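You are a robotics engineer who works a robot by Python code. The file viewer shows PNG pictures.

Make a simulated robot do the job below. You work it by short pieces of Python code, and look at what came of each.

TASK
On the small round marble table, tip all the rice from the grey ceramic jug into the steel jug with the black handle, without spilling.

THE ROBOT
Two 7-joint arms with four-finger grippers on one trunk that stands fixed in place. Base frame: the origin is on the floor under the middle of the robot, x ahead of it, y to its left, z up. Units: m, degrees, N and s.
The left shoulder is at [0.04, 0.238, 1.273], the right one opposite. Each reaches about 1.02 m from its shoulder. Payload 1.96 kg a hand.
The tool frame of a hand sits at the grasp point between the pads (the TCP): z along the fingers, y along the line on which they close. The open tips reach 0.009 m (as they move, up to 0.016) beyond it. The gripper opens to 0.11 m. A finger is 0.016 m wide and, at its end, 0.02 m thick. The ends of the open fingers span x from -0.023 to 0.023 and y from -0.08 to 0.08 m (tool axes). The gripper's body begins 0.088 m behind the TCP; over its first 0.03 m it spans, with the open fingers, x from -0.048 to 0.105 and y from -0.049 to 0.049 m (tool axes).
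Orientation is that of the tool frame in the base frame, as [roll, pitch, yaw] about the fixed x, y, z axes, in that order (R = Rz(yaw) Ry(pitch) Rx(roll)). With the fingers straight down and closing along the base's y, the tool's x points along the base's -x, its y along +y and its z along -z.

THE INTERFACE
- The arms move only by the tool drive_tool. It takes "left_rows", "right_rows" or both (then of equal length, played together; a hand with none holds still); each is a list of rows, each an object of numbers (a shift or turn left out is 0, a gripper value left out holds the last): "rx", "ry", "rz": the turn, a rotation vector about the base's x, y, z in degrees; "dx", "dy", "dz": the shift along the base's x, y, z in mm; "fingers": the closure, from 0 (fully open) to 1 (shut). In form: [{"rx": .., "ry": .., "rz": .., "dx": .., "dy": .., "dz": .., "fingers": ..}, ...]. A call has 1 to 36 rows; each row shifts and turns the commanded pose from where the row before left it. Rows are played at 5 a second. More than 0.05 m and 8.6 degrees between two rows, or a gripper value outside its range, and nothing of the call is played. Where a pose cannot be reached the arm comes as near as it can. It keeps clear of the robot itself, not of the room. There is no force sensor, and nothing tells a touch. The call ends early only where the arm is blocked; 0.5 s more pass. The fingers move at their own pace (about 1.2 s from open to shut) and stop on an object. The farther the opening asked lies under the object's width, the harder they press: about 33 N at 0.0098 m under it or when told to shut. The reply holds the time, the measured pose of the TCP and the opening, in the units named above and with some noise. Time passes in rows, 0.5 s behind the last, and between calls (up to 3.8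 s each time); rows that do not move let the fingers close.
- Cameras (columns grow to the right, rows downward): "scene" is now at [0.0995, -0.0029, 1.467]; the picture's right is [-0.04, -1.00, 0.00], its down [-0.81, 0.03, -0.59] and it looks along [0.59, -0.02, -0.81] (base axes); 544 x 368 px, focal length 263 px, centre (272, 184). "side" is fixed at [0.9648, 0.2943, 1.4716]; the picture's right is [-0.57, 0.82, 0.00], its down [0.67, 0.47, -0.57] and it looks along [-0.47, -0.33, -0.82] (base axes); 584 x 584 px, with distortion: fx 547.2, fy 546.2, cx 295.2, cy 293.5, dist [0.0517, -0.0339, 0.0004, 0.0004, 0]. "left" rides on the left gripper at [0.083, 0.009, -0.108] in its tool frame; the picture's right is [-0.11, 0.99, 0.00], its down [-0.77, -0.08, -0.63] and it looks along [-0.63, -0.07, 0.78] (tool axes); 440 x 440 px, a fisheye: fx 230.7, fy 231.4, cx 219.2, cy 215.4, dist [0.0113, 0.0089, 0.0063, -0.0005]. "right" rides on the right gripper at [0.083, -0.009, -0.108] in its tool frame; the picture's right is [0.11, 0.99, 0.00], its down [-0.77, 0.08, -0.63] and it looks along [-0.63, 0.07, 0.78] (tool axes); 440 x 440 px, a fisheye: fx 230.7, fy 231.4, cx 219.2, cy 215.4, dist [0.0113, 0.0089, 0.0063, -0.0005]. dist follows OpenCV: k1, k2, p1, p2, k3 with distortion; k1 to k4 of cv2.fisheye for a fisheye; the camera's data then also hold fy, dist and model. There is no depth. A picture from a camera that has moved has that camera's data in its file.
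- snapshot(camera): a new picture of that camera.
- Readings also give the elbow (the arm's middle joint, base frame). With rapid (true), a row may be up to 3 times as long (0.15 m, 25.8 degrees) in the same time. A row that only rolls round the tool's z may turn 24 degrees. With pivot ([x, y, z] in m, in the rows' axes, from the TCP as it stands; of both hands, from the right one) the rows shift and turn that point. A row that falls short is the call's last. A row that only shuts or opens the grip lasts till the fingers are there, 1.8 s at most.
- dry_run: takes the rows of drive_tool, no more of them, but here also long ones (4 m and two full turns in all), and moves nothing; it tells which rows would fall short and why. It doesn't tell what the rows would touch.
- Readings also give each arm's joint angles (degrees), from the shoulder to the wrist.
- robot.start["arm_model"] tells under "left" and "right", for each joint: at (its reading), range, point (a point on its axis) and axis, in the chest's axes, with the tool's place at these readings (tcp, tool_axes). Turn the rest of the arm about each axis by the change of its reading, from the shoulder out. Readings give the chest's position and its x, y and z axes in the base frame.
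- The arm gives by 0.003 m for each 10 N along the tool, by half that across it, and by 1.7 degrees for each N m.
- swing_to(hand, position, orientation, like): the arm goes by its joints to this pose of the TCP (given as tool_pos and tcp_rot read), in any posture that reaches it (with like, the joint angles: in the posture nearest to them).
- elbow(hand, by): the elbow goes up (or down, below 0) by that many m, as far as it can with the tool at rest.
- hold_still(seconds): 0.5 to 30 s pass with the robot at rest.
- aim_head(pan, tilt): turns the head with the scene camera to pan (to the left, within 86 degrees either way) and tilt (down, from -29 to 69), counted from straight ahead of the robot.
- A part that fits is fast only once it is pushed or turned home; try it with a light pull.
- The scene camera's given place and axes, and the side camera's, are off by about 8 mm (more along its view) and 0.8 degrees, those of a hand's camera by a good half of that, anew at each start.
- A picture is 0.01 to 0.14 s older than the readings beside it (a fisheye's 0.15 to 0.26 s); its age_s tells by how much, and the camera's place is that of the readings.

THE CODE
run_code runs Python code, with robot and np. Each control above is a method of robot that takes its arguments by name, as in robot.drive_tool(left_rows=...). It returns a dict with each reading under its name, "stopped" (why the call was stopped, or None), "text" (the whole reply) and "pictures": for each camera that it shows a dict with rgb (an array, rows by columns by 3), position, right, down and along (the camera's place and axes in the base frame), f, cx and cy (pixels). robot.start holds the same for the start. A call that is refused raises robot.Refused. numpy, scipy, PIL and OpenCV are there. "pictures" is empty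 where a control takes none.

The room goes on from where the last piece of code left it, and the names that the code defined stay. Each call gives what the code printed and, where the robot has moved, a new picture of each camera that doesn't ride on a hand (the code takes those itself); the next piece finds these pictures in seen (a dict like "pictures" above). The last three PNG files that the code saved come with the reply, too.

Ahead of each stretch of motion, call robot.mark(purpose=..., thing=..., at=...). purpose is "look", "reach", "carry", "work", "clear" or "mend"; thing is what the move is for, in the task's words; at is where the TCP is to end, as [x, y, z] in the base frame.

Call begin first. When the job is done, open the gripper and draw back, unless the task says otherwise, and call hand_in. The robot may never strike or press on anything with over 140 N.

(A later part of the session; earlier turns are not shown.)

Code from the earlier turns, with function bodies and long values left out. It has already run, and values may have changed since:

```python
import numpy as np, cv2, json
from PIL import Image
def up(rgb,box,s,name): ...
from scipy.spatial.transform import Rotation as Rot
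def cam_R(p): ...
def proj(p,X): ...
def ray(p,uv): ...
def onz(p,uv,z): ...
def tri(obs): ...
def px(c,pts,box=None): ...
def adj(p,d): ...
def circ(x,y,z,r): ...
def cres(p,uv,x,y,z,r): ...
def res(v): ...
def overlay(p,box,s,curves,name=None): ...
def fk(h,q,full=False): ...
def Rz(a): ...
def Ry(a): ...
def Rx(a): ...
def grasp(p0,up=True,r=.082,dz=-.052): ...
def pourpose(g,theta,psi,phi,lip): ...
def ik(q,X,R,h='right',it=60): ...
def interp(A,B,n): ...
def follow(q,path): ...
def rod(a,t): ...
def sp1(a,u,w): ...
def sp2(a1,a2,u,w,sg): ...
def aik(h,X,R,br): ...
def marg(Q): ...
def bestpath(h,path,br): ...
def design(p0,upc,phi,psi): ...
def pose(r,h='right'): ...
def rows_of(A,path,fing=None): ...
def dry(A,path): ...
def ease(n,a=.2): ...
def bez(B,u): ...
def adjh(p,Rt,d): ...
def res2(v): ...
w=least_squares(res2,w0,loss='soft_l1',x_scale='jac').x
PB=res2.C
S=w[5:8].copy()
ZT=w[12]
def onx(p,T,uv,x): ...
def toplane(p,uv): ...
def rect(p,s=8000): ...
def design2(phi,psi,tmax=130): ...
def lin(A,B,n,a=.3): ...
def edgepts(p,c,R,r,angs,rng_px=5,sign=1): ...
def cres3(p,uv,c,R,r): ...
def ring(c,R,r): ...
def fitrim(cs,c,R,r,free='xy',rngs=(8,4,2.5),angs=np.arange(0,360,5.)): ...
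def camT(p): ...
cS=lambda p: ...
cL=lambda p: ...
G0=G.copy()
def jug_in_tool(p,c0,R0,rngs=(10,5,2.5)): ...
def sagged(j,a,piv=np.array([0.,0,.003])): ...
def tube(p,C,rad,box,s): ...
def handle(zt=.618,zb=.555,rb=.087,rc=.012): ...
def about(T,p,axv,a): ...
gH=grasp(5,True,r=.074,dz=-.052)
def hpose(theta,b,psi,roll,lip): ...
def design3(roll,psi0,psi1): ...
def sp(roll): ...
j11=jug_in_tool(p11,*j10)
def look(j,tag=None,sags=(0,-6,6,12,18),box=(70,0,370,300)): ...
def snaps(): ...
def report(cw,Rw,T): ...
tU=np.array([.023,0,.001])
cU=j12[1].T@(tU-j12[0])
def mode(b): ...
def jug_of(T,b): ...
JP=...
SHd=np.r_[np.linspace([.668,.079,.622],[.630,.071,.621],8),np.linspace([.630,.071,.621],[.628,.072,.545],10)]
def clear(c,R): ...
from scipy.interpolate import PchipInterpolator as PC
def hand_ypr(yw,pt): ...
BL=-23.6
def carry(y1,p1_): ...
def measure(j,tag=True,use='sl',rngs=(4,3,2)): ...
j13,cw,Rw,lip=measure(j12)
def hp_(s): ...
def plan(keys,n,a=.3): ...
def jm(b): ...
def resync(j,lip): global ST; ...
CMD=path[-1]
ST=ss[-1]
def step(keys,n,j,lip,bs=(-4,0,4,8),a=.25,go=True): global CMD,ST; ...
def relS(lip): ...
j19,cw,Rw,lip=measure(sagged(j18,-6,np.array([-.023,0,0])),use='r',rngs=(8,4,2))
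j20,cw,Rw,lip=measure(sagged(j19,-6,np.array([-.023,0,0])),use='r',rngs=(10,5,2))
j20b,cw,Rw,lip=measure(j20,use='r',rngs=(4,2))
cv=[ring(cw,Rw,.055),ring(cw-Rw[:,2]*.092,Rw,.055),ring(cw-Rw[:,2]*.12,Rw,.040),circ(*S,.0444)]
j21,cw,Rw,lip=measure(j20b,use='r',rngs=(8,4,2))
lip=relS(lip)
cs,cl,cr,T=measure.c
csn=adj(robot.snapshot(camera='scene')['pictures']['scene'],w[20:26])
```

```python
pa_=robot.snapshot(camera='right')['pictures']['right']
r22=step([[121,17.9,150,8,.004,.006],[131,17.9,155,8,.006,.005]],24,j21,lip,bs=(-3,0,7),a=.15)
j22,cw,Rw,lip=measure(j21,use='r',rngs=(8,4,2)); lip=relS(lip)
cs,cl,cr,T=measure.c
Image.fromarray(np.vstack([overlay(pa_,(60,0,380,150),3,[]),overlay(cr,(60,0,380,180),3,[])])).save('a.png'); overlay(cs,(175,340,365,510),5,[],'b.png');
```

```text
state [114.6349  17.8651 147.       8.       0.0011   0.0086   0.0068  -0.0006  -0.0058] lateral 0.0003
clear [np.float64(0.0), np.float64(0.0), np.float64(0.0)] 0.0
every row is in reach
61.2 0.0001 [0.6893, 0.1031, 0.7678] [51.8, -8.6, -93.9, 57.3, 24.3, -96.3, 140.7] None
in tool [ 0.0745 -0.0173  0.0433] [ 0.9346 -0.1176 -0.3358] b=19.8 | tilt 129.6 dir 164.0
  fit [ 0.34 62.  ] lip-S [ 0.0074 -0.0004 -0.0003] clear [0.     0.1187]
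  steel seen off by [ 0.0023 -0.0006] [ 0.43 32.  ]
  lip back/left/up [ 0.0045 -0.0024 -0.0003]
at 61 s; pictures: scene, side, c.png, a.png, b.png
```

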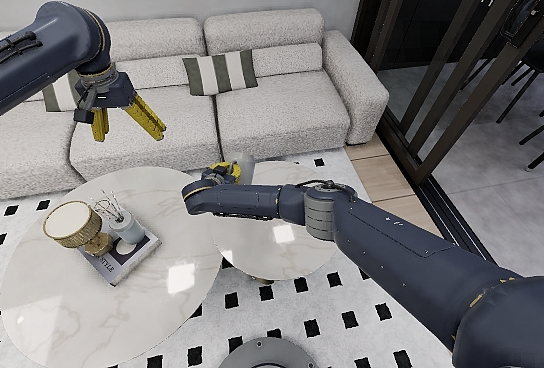

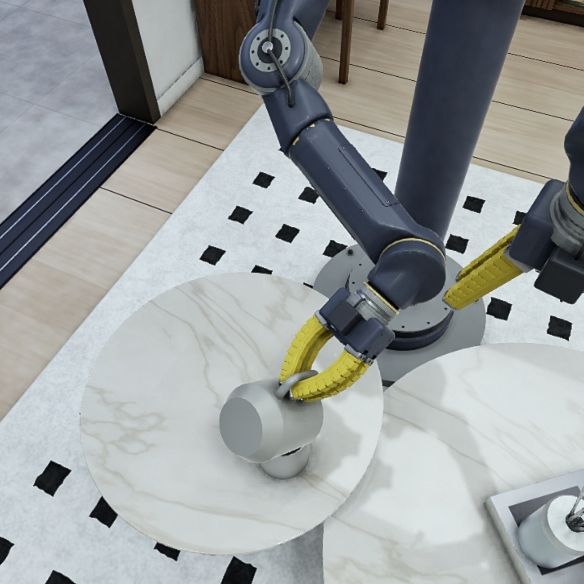

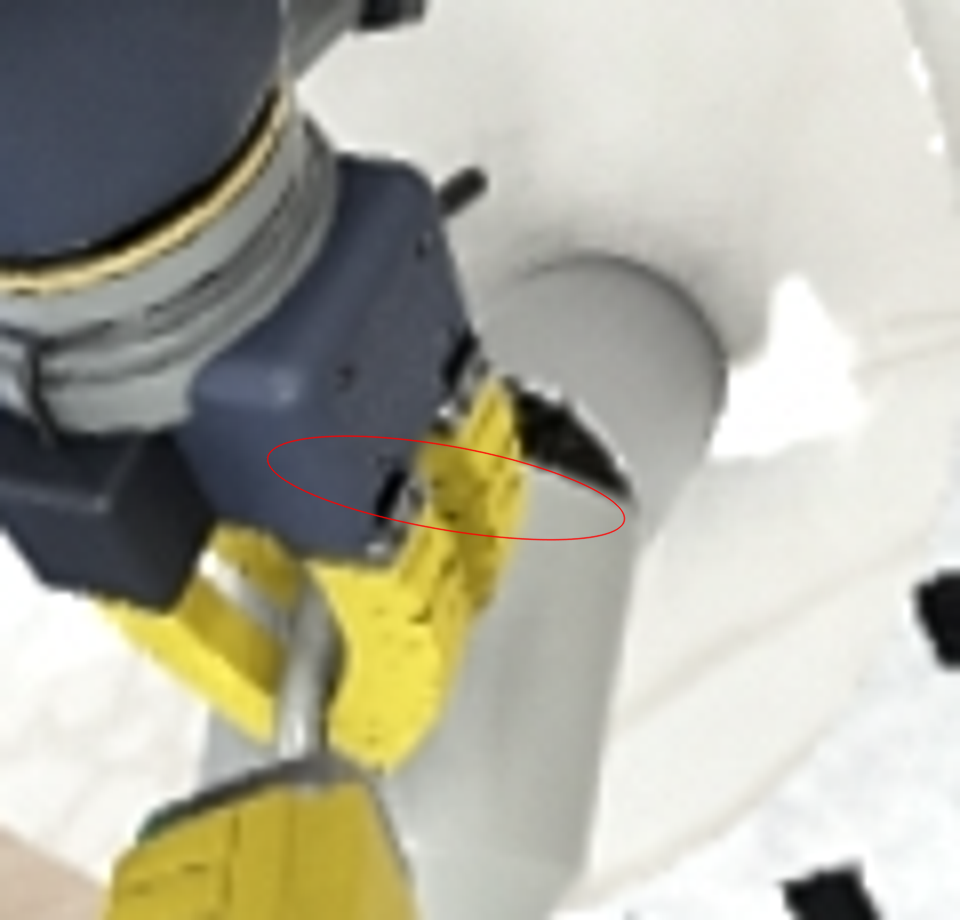

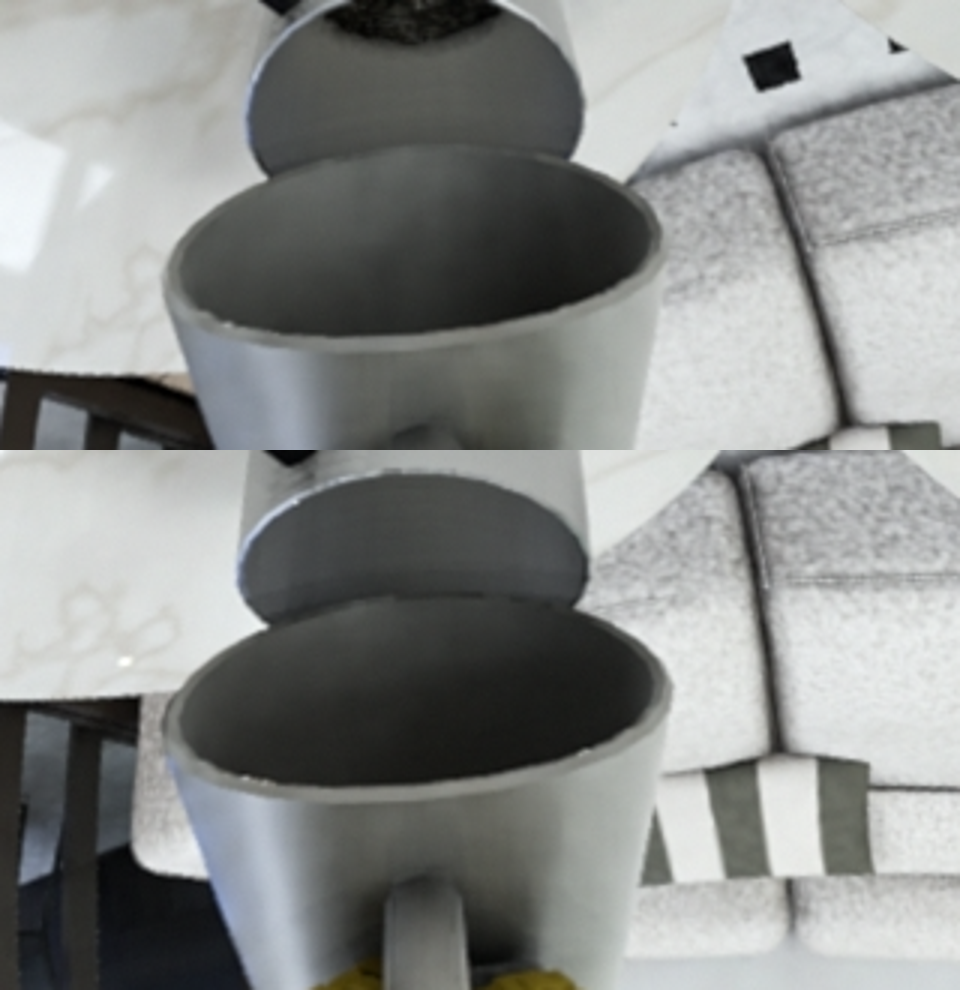

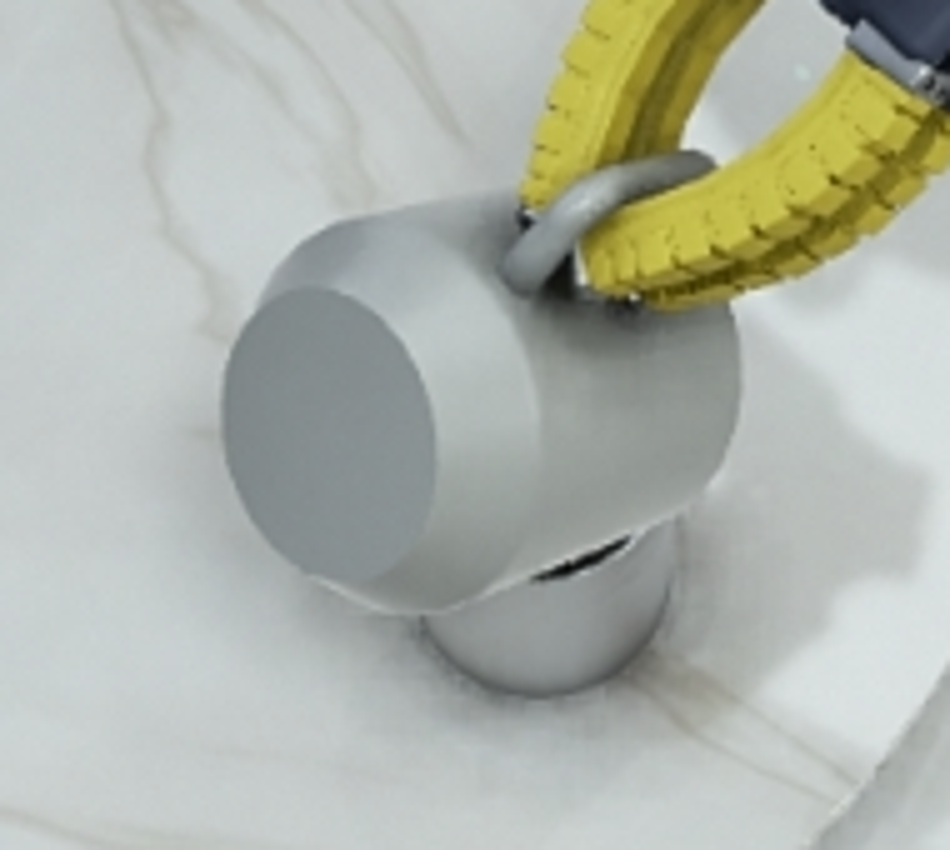

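```python
def clear(c,R):
    P=c+JP@R.T; rad=np.linalg.norm(P[:,:2]-S[:2],axis=1); dd=np.hypot(abs(rad-.045),np.maximum(P[:,2]-S[2],0))
    return min(dd.min(),np.linalg.norm(P[:,None]-SHd,axis=2).min()-.006),P[:,2].min()-ZT
c=ST[6:9]
keys=[[124,17.9,152,8,.006,.018,*c],[110,17.9,147,8,.007,.032,*c],[95,13,137,9,.008,.046,0,0,0],[88,1,121,9,.010,.052,0,0,0],[70,0,101,6,.014,.060,0,0,0],[58,-9,86,2,.022,.066,0,0,0],[52,BL,72,0,.04,.068,0,0,0]]
ss,back1=plan(keys,34,.2)
print([min(round(clear(*jug_of(T_,np.clip(s[1]+db,-24,24)))[0],3) for T_,s in zip(back1[4:],ss[4:])) for db in(-10,0,10)], back1[-1][0])
YAW=13.; GE=G0*[1,1,0]+[0,0,.640]; RE=Rz(YAW); pivE=GE+RE@np.array([.040,0,-.1206]); RH=hand_ypr(YAW,5)
def setdown(t):
    c,R=about((GE,RE),pivE,RE[:,1],t); return c+R@cU-RH@tU,RH
D0=setdown(5-BL); print(D0[0],setdown(0)[0],GE+RE@gH[0])
K=np.array([np.r_[back1[-1][0],72,52+BL],np.r_[.64,-.098,.735,42,24],np.r_[D0[0]+[.004,0,.045],17,12],np.r_[D0[0]+[0,0,.008],YAW,5]]); f=PC([0,.38,.75,1],K)
back2=[(k[:3],hand_ypr(k[3],k[4])) for k in f(np.minimum(1,ease(20,.25)))]
print(np.array([clear(*jug_of(T_,BL)) for T_ in back2]).T.round(3))
t=dry(CMD,back1[1::2]+back2[1::2]+[D0,setdown(15),setdown(0)])['text']; print(t)
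t2=dry(CMD,back1)['text']; print(t2)
if t.startswith('every') and t2.startswith('every'):
    robot.mark(purpose='carry',thing='grey ceramic jug',at=[float(x) for x in setdown(0)[0]])
    r23=robot.drive_tool(right_rows=rows_of(CMD,back1,1.0)); CMD=back1[-1]; ST=ss[-1]; print(r23['text'])
    j23,cw,Rw,lip=measure(j13,rngs=(6,3,2))
```

```text
[np.float64(0.018), np.float64(0.021), np.float64(0.023)] [ 0.6646 -0.0578  0.7731]
[ 0.635  -0.0913  0.6341] [ 0.5777 -0.1045  0.5899] [ 0.5827 -0.1034  0.588 ]
[[0.049 0.051 0.053 0.056 0.058 0.06  0.061 0.061 0.06  0.06  0.06  0.06  0.06  0.06  0.06  0.061 0.061 0.061 0.061 0.061]
 [0.118 0.116 0.113 0.108 0.103 0.097 0.09  0.084 0.077 0.069 0.062 0.053 0.045 0.037 0.03  0.023 0.016 0.011 0.008 0.007]]
every row is in reach
every row is in reach
t: 68.4
left_tool_pos: [0.6087, 0.3158, 1.0202]
left_tcp_rot: [-180.0, 0.0, 179.9]
left_opening: 0.1104
left_joint angles: [71.8, 46.8, -66.3, 97.5, 123.9, -126.8, 92.0]
left_elbow: [0.3511, 0.5351, 1.1825]
right_tool_pos: [0.663, -0.055, 0.7741]
right_tcp_rot: [-179.8, -61.2, 72.0]
right_opening: 0.0001
right_joint angles: [28.7, 15.6, -27.2, 69.9, 99.9, -69.2, 129.2]
right_elbow: [0.272, -0.3443, 0.9088]
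right joints allow a turn about the tool's z of: [40.0, -300.0]
chest position: [0.0007, 0.0002, 1.2723]
chest axes: [[1.0, 0.0, -0.0002], [0.0, 1.0, 0.0], [0.0002, 0.0, 1.0]]
head pan, tilt: [-2.1, 53.8]
in tool [ 0.0201 -0.001   0.0829] [0.9213 0.0208 0.3884] b=-22.9 | tilt 51.6 dir 70.6
  fit [  0.2 141. ] lip-S [-0.0125 -0.0345  0.069 ] clear [0.0469 0.1196]
at 68 s; pictures: scene, side, a.png, b.png, c.png
```

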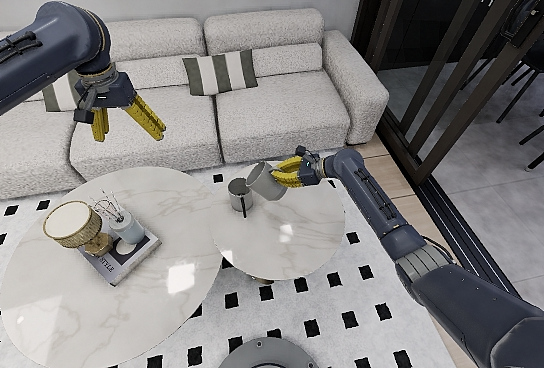

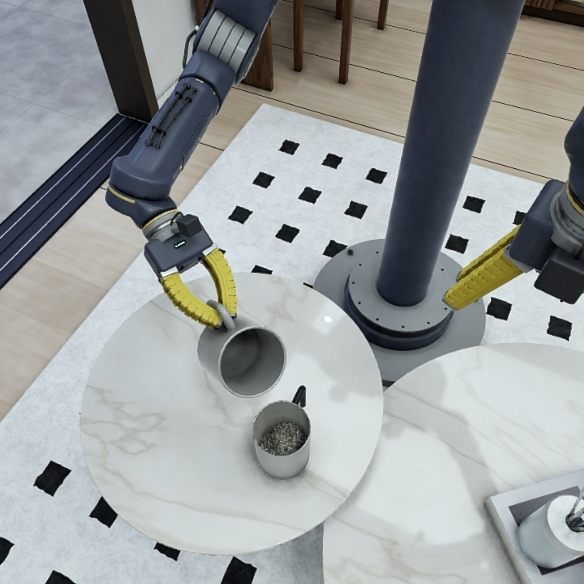

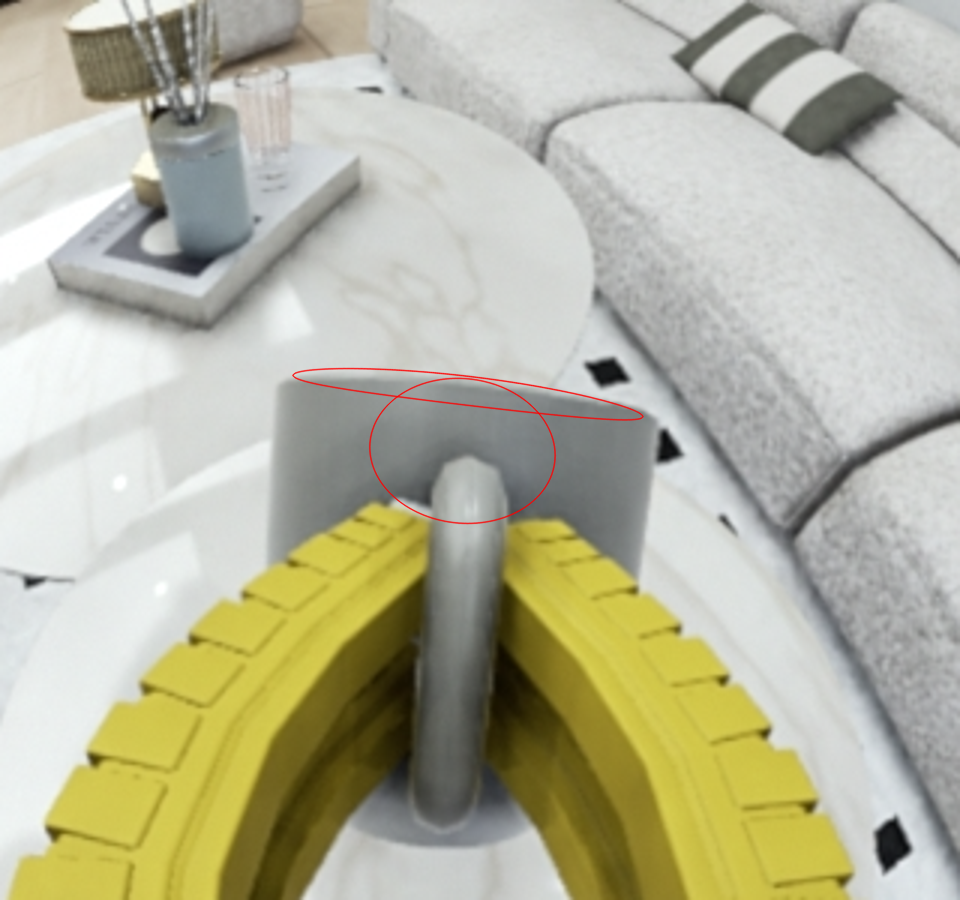

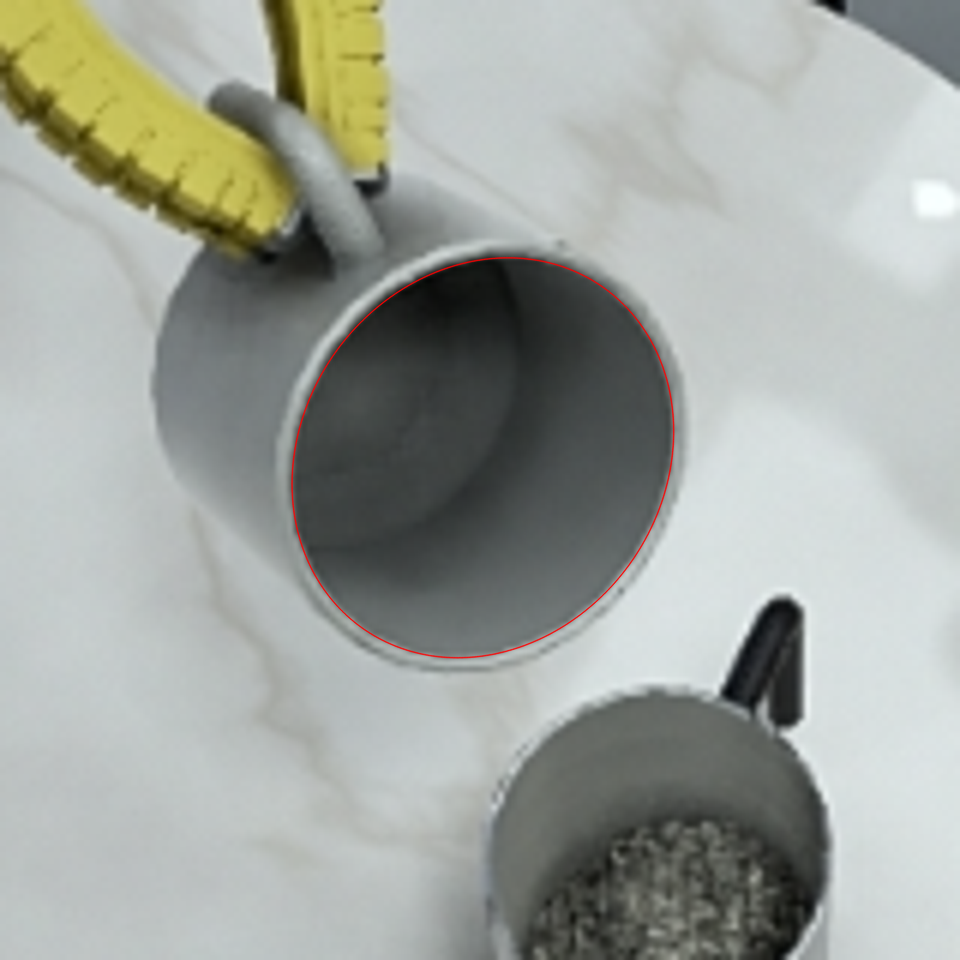

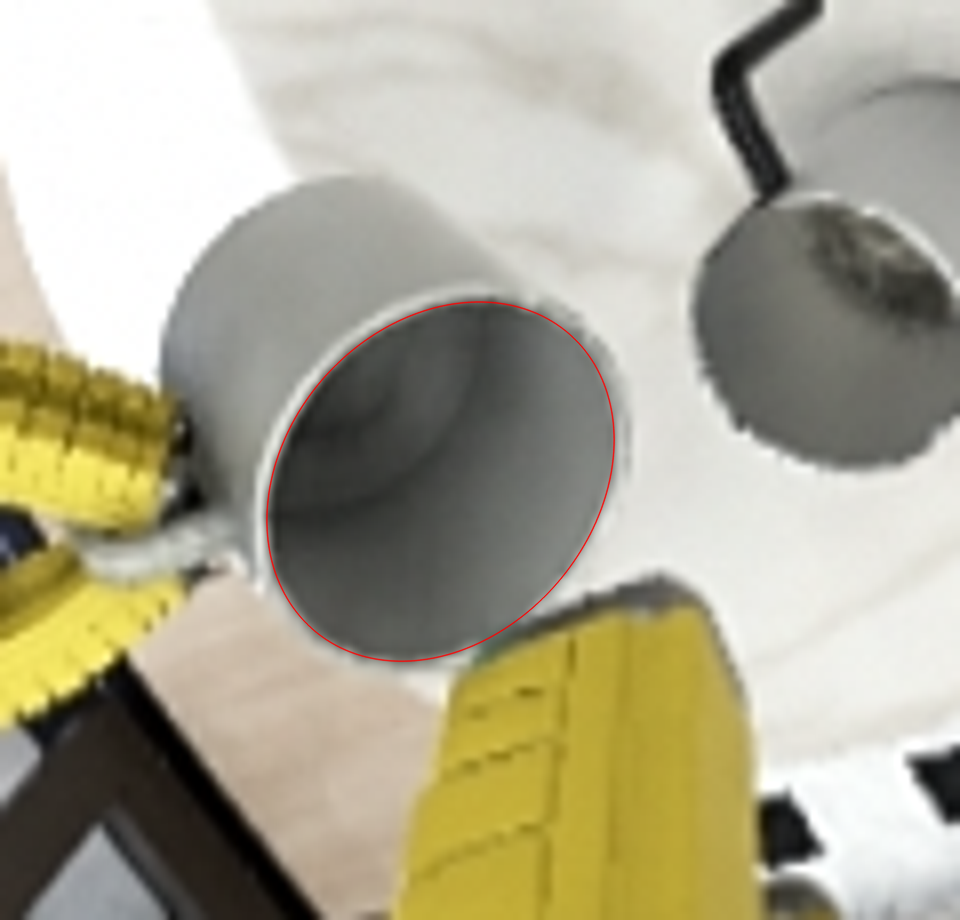

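```python
endX=GE+RE@gH[0]+[0,0,.0005]; off=endX-setdown(0)[0]
arc=[]
for u in ease(13,.4):
    t_=(5-BL)*(1-u); X,R=setdown(t_); arc.append((X+off*np.clip((u-.5)/.5,0,1),R))
down=back2+[(D0[0]+[0,0,.004],RH),(D0[0]+[0,0,.0005],RH)]+arc
t=dry(CMD,down)['text']; print(len(down),t); assert t.startswith('every')
robot.mark(purpose='carry',thing='grey ceramic jug',at=[float(x) for x in endX])
r24=robot.drive_tool(right_rows=rows_of(CMD,down,1.0)); CMD=down[-1]; print(r24['text'])
j24,cw,Rw,lip=measure(j11,use='sr',rngs=(7,4,2)); print(cw-G0)
```

```text
35 every row is in reach
t: 75.7
left_tool_pos: [0.6085, 0.3157, 1.0203]
left_tcp_rot: [-180.0, 0.0, 179.9]
left_opening: 0.1104
left_joint angles: [71.8, 46.8, -66.3, 97.5, 123.8, -126.8, 92.0]
left_elbow: [0.3511, 0.5351, 1.1825]
right_tool_pos: [0.5836, -0.1036, 0.5884]
right_tcp_rot: [179.0, -85.0, 13.9]
right_opening: 0.0001
right_joint angles: [11.1, 8.9, -45.7, 48.8, 40.6, 44.2, 142.3]
right_elbow: [0.1438, -0.2819, 0.8465]
right joints allow a turn about the tool's z of: [40.0, -280.0]
chest position: [0.0005, 0.0002, 1.2723]
chest axes: [[1.0, 0.0001, 0.0], [-0.0001, 1.0, 0.0], [0.0, 0.0, 1.0]]
head pan, tilt: [-2.1, 53.8]
in tool [ 0.0551 -0.0002  0.0673] [ 0.9972  0.0004 -0.0753] b=4.3 | tilt 0.5 dir 22.5
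  fit [  0.16 140.  ] lip-S [-0.0101 -0.1541 -0.0017] clear [ 0.0842 -0.0012]
[-0.002  -0.0003 -0.0008]
at 76 s; pictures: scene, side, a.png, b.png, c.png
```

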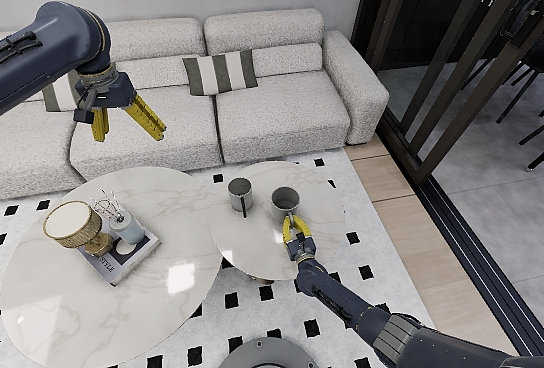

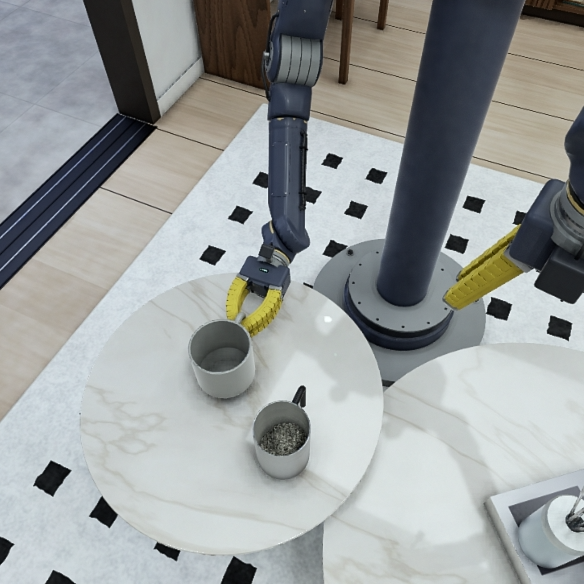

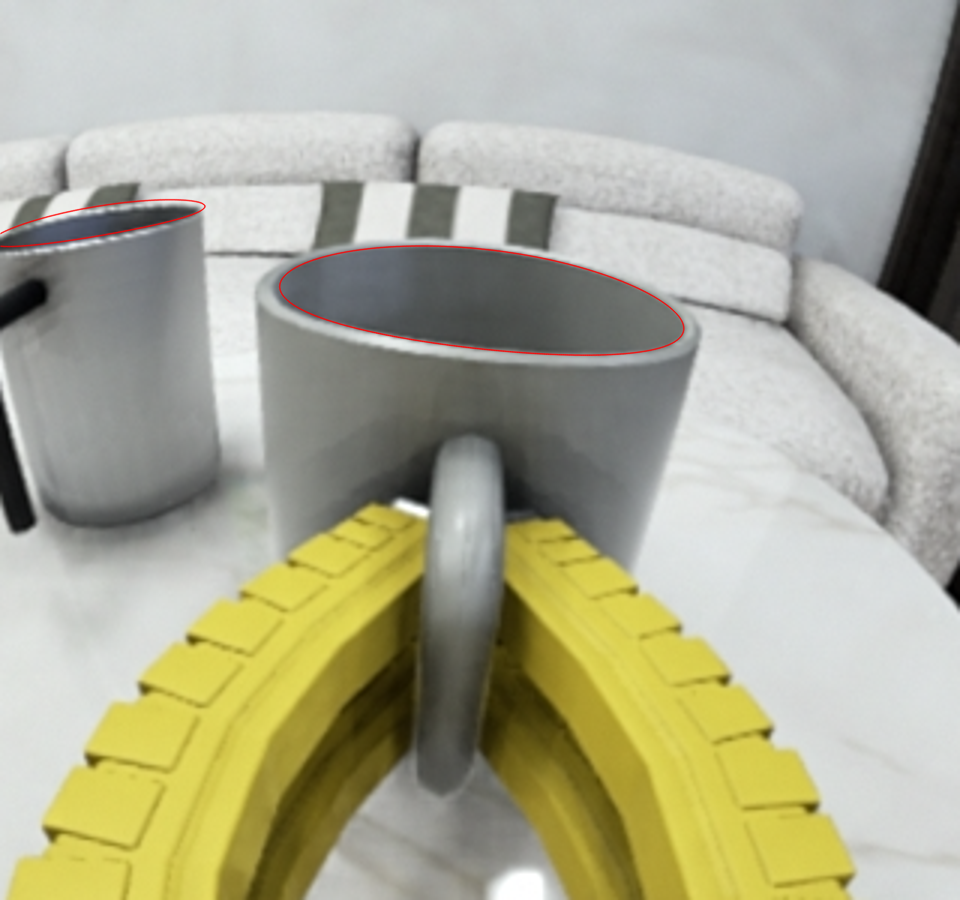

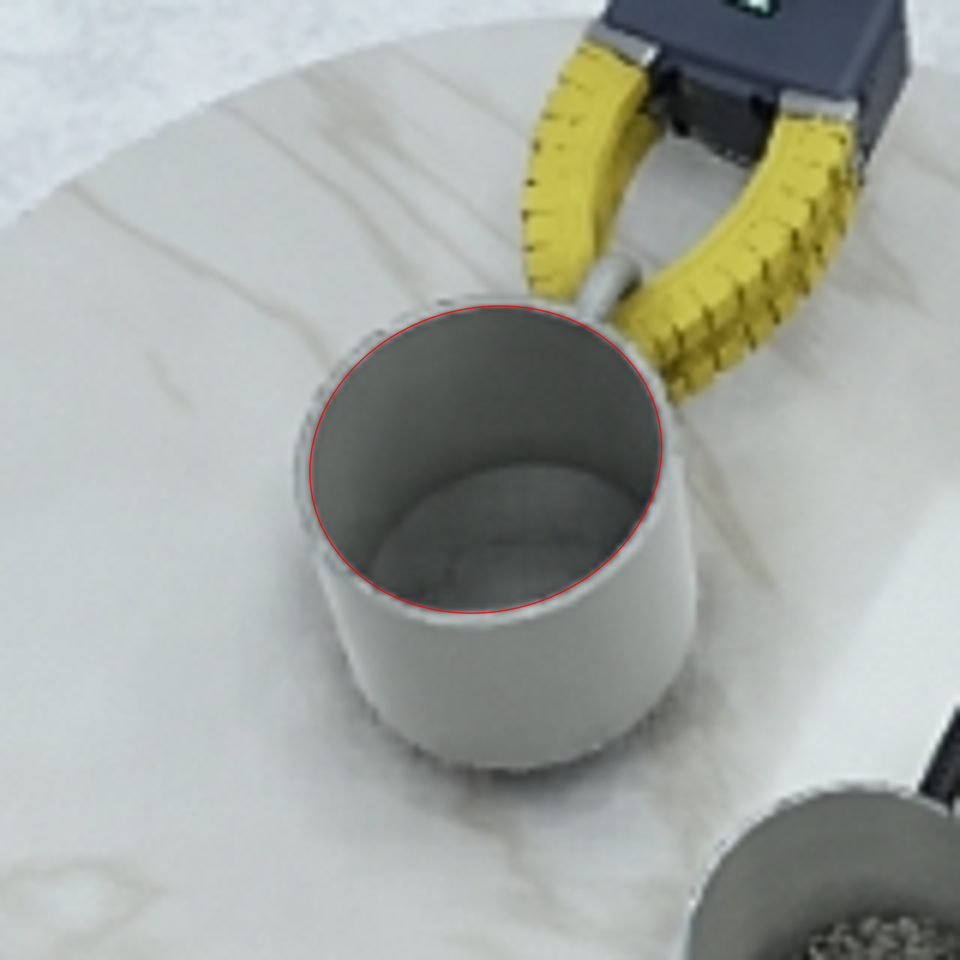

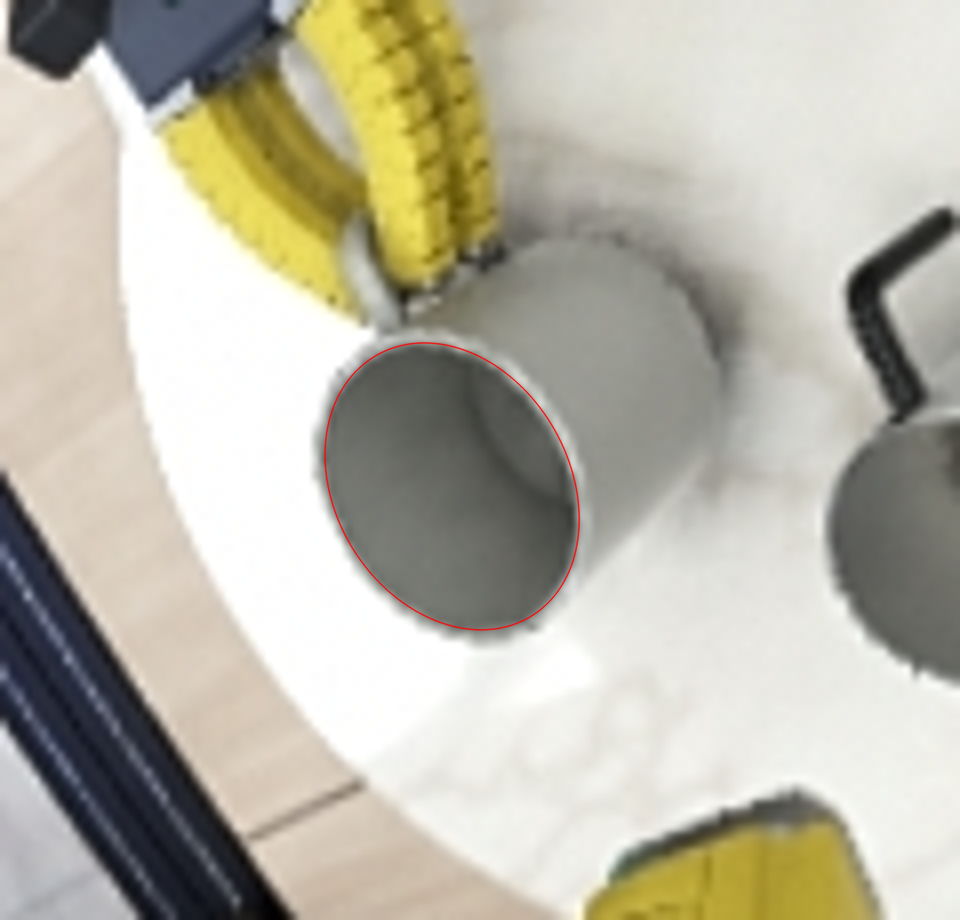

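```python
bk=-Rz(YAW)[:,0]; endP=CMD[0]+bk*.13+[0,-.03,.13]
B=[CMD[0],CMD[0]+bk*.08+[0,0,.005],endP+[0,.015,-.07],endP]
path=[(bez(B,u),hand_ypr(YAW,5)) for u in ease(13,.3)]
rows=[{'fingers':.6}]+rows_of(CMD,path,np.linspace(.55,0,13).clip(0,1)*np.r_[np.ones(3),np.linspace(1,0,5),np.zeros(5)])
t=robot.dry_run(right_rows=rows)['text']; print(t); assert t.startswith('every')
robot.mark(purpose='clear',thing='grey ceramic jug',at=[float(x) for x in endP])
r25=robot.drive_tool(right_rows=rows); CMD=path[-1]; print(r25['text'])
cs,cl,(cr,T)=snaps()
print('grey',fitrim([cs],G0,np.eye(3),.0505,'xy',(4,2))[0]-G0,'steel',fitrim([cs],S,np.eye(3),.0435,'xy',(3,2))[0]-fitrim([PB['side']],S,np.eye(3),.0435,'xy',(3,2))[0])
Image.fromarray(np.hstack([overlay(PB['side'],(70,260,400,570),3,[]),overlay(cs,(70,260,400,570),3,[])])).save('a.png')
overlay(cr,(20,20,420,260),4,[],'b.png'); overlay(cl,(15,25,200,205),6,[],'c.png');
```

```text
every row is in reach
t: 79.6
left_tool_pos: [0.6085, 0.3158, 1.0203]
left_tcp_rot: [-180.0, 0.0, 179.9]
left_opening: 0.1104
left_joint angles: [71.8, 46.8, -66.3, 97.5, 123.8, -126.8, 92.0]
left_elbow: [0.3511, 0.5351, 1.1825]
right_tool_pos: [0.4556, -0.1626, 0.719]
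right_tcp_rot: [179.8, -84.6, 13.2]
right_opening: 0.1101
right_joint angles: [-17.3, 17.2, -24.6, 98.6, 61.2, 18.8, 119.5]
right_elbow: [-0.0572, -0.3565, 0.8579]
right joints allow a turn about the tool's z of: [70.0, -330.0]
chest position: [0.0005, 0.0002, 1.2723]
chest axes: [[1.0, 0.0, 0.0], [0.0, 1.0, 0.0], [0.0, 0.0, 1.0]]
head pan, tilt: [-2.1, 53.8]
grey [-0.0016  0.0002  0.    ] steel [ 0.0001 -0.0001  0.    ]
at 80 s; pictures: scene, side, a.png, b.png, c.png
```

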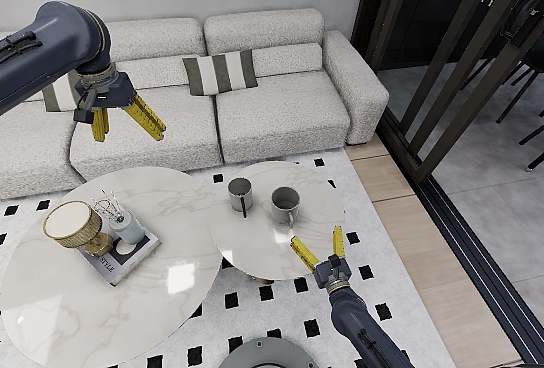

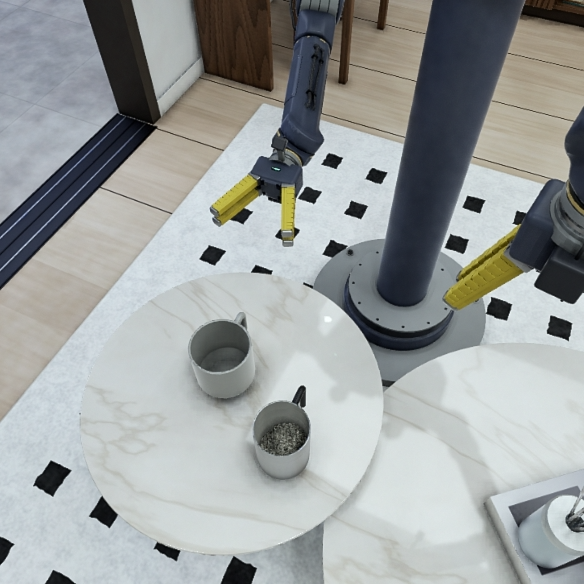

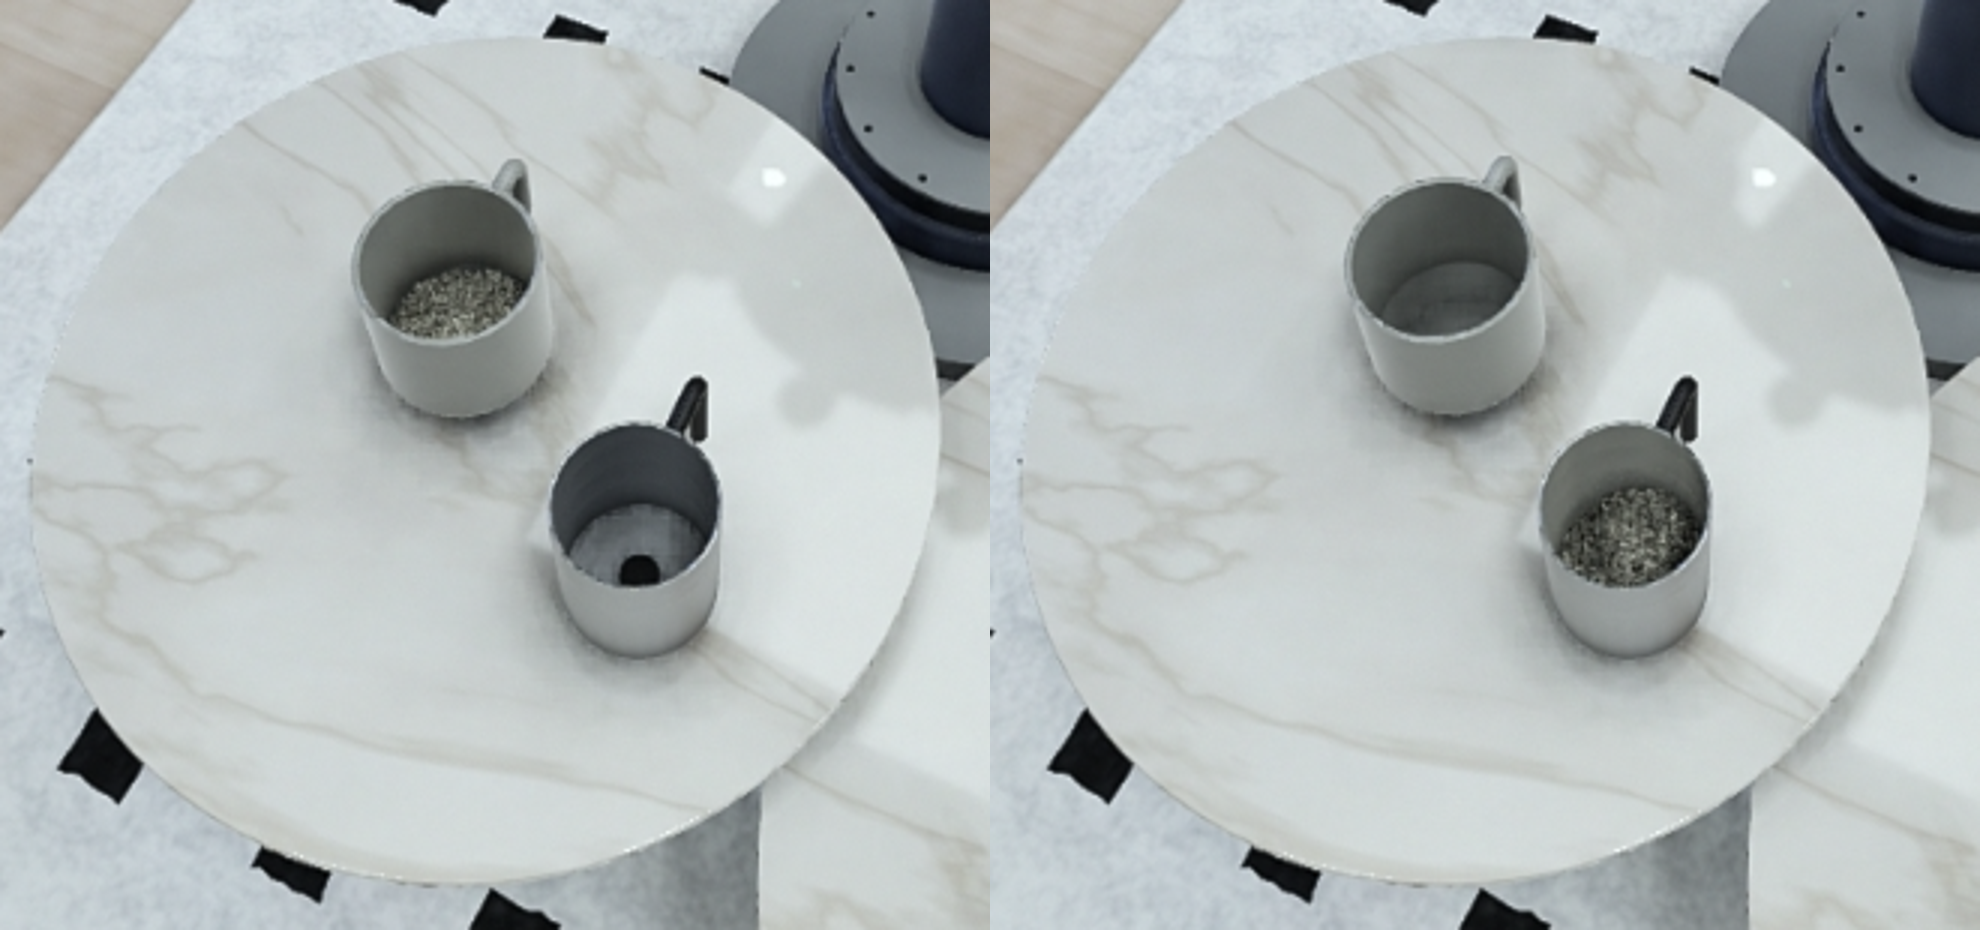

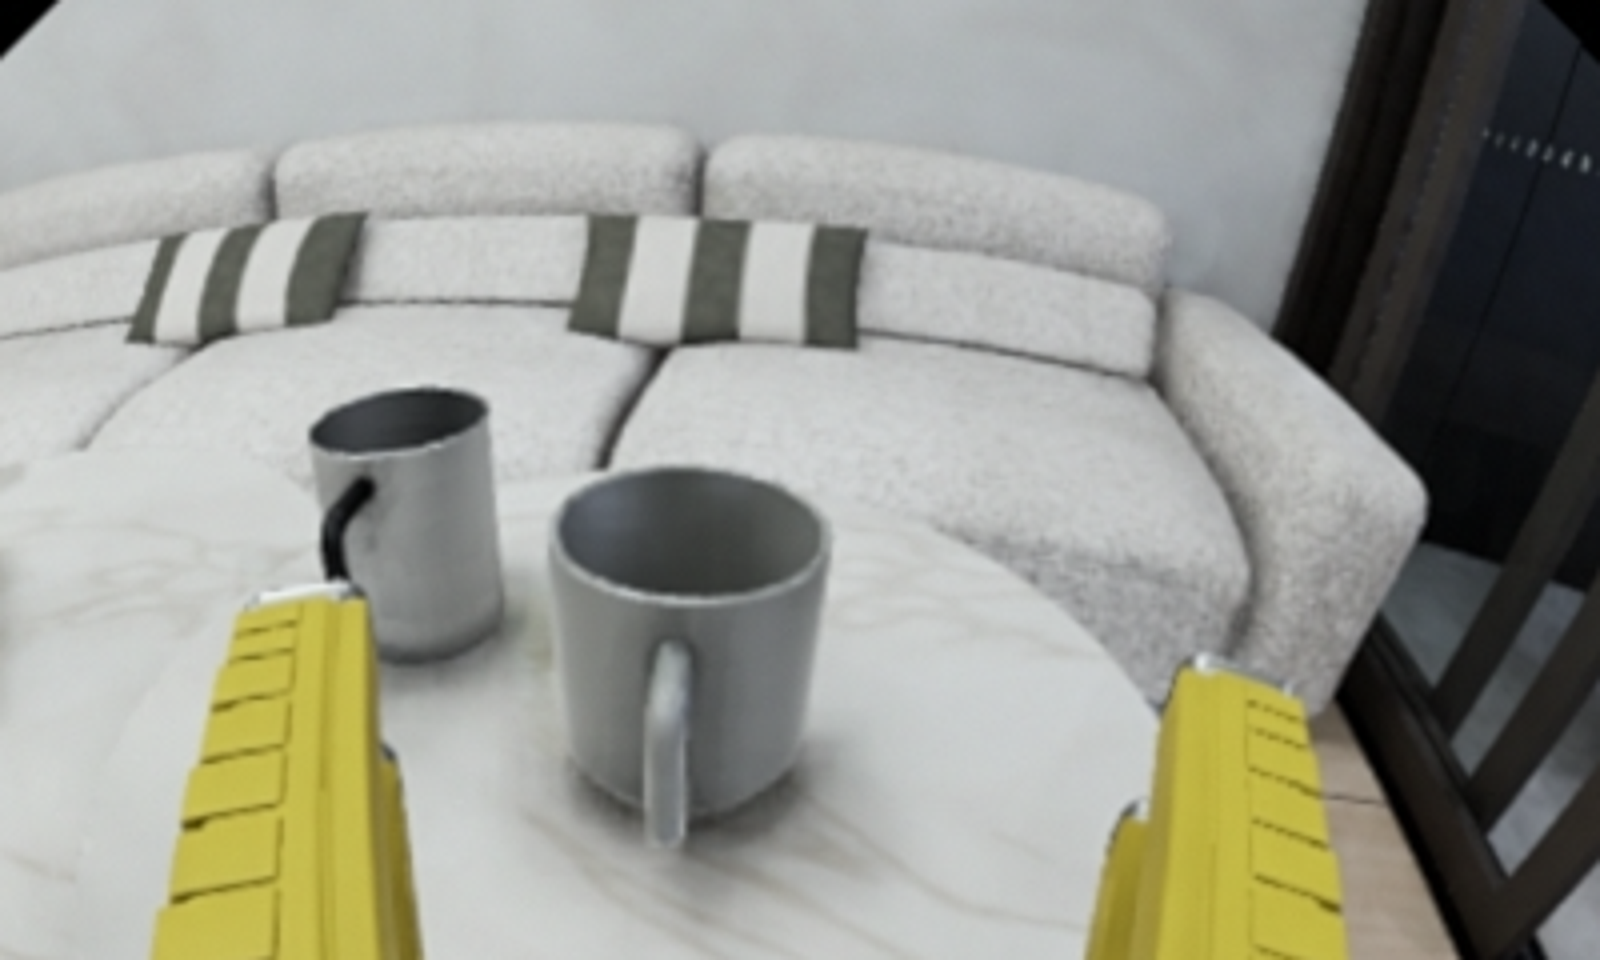

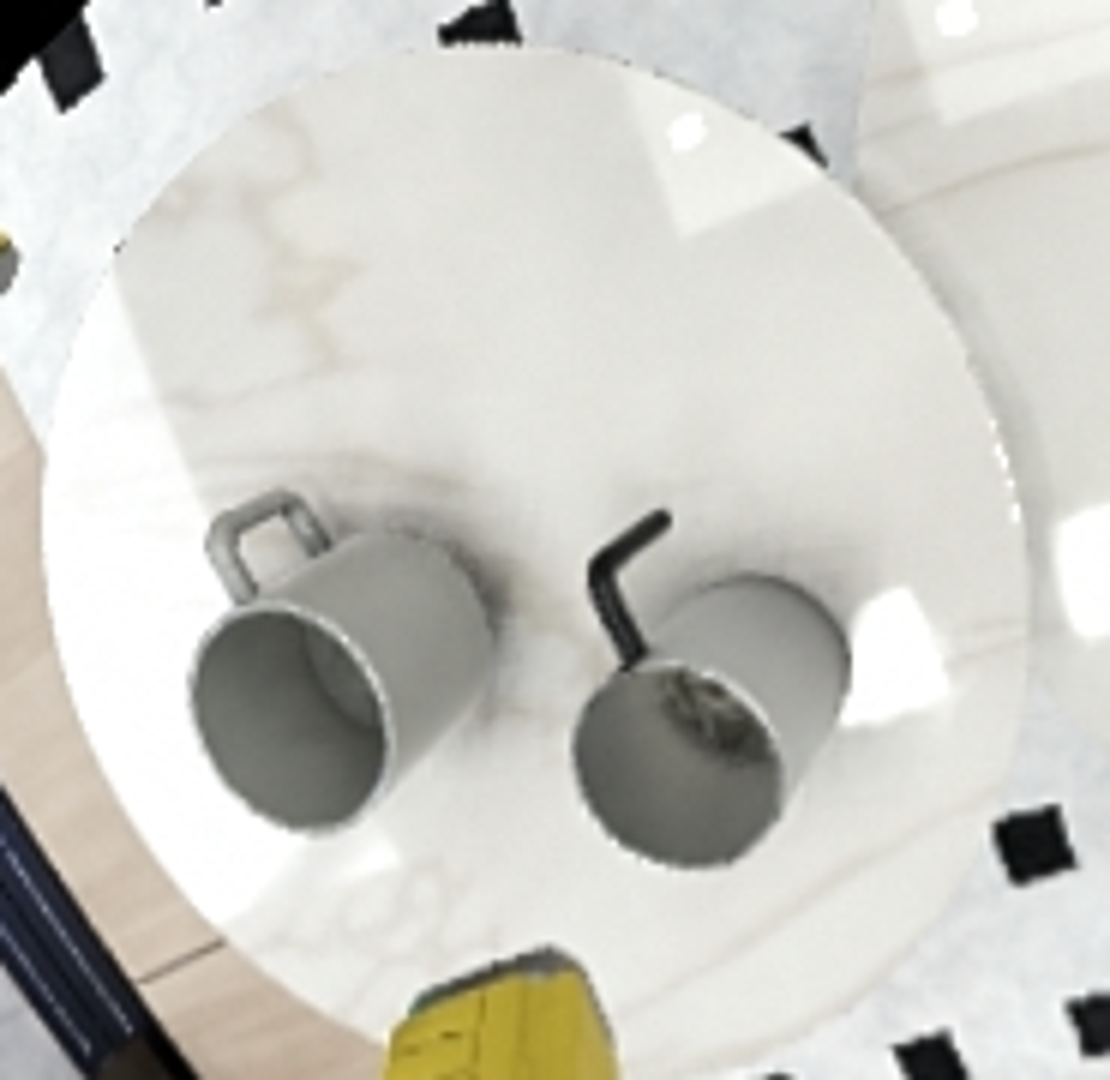

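Request:
hand_in()

```text
Handed in.
```

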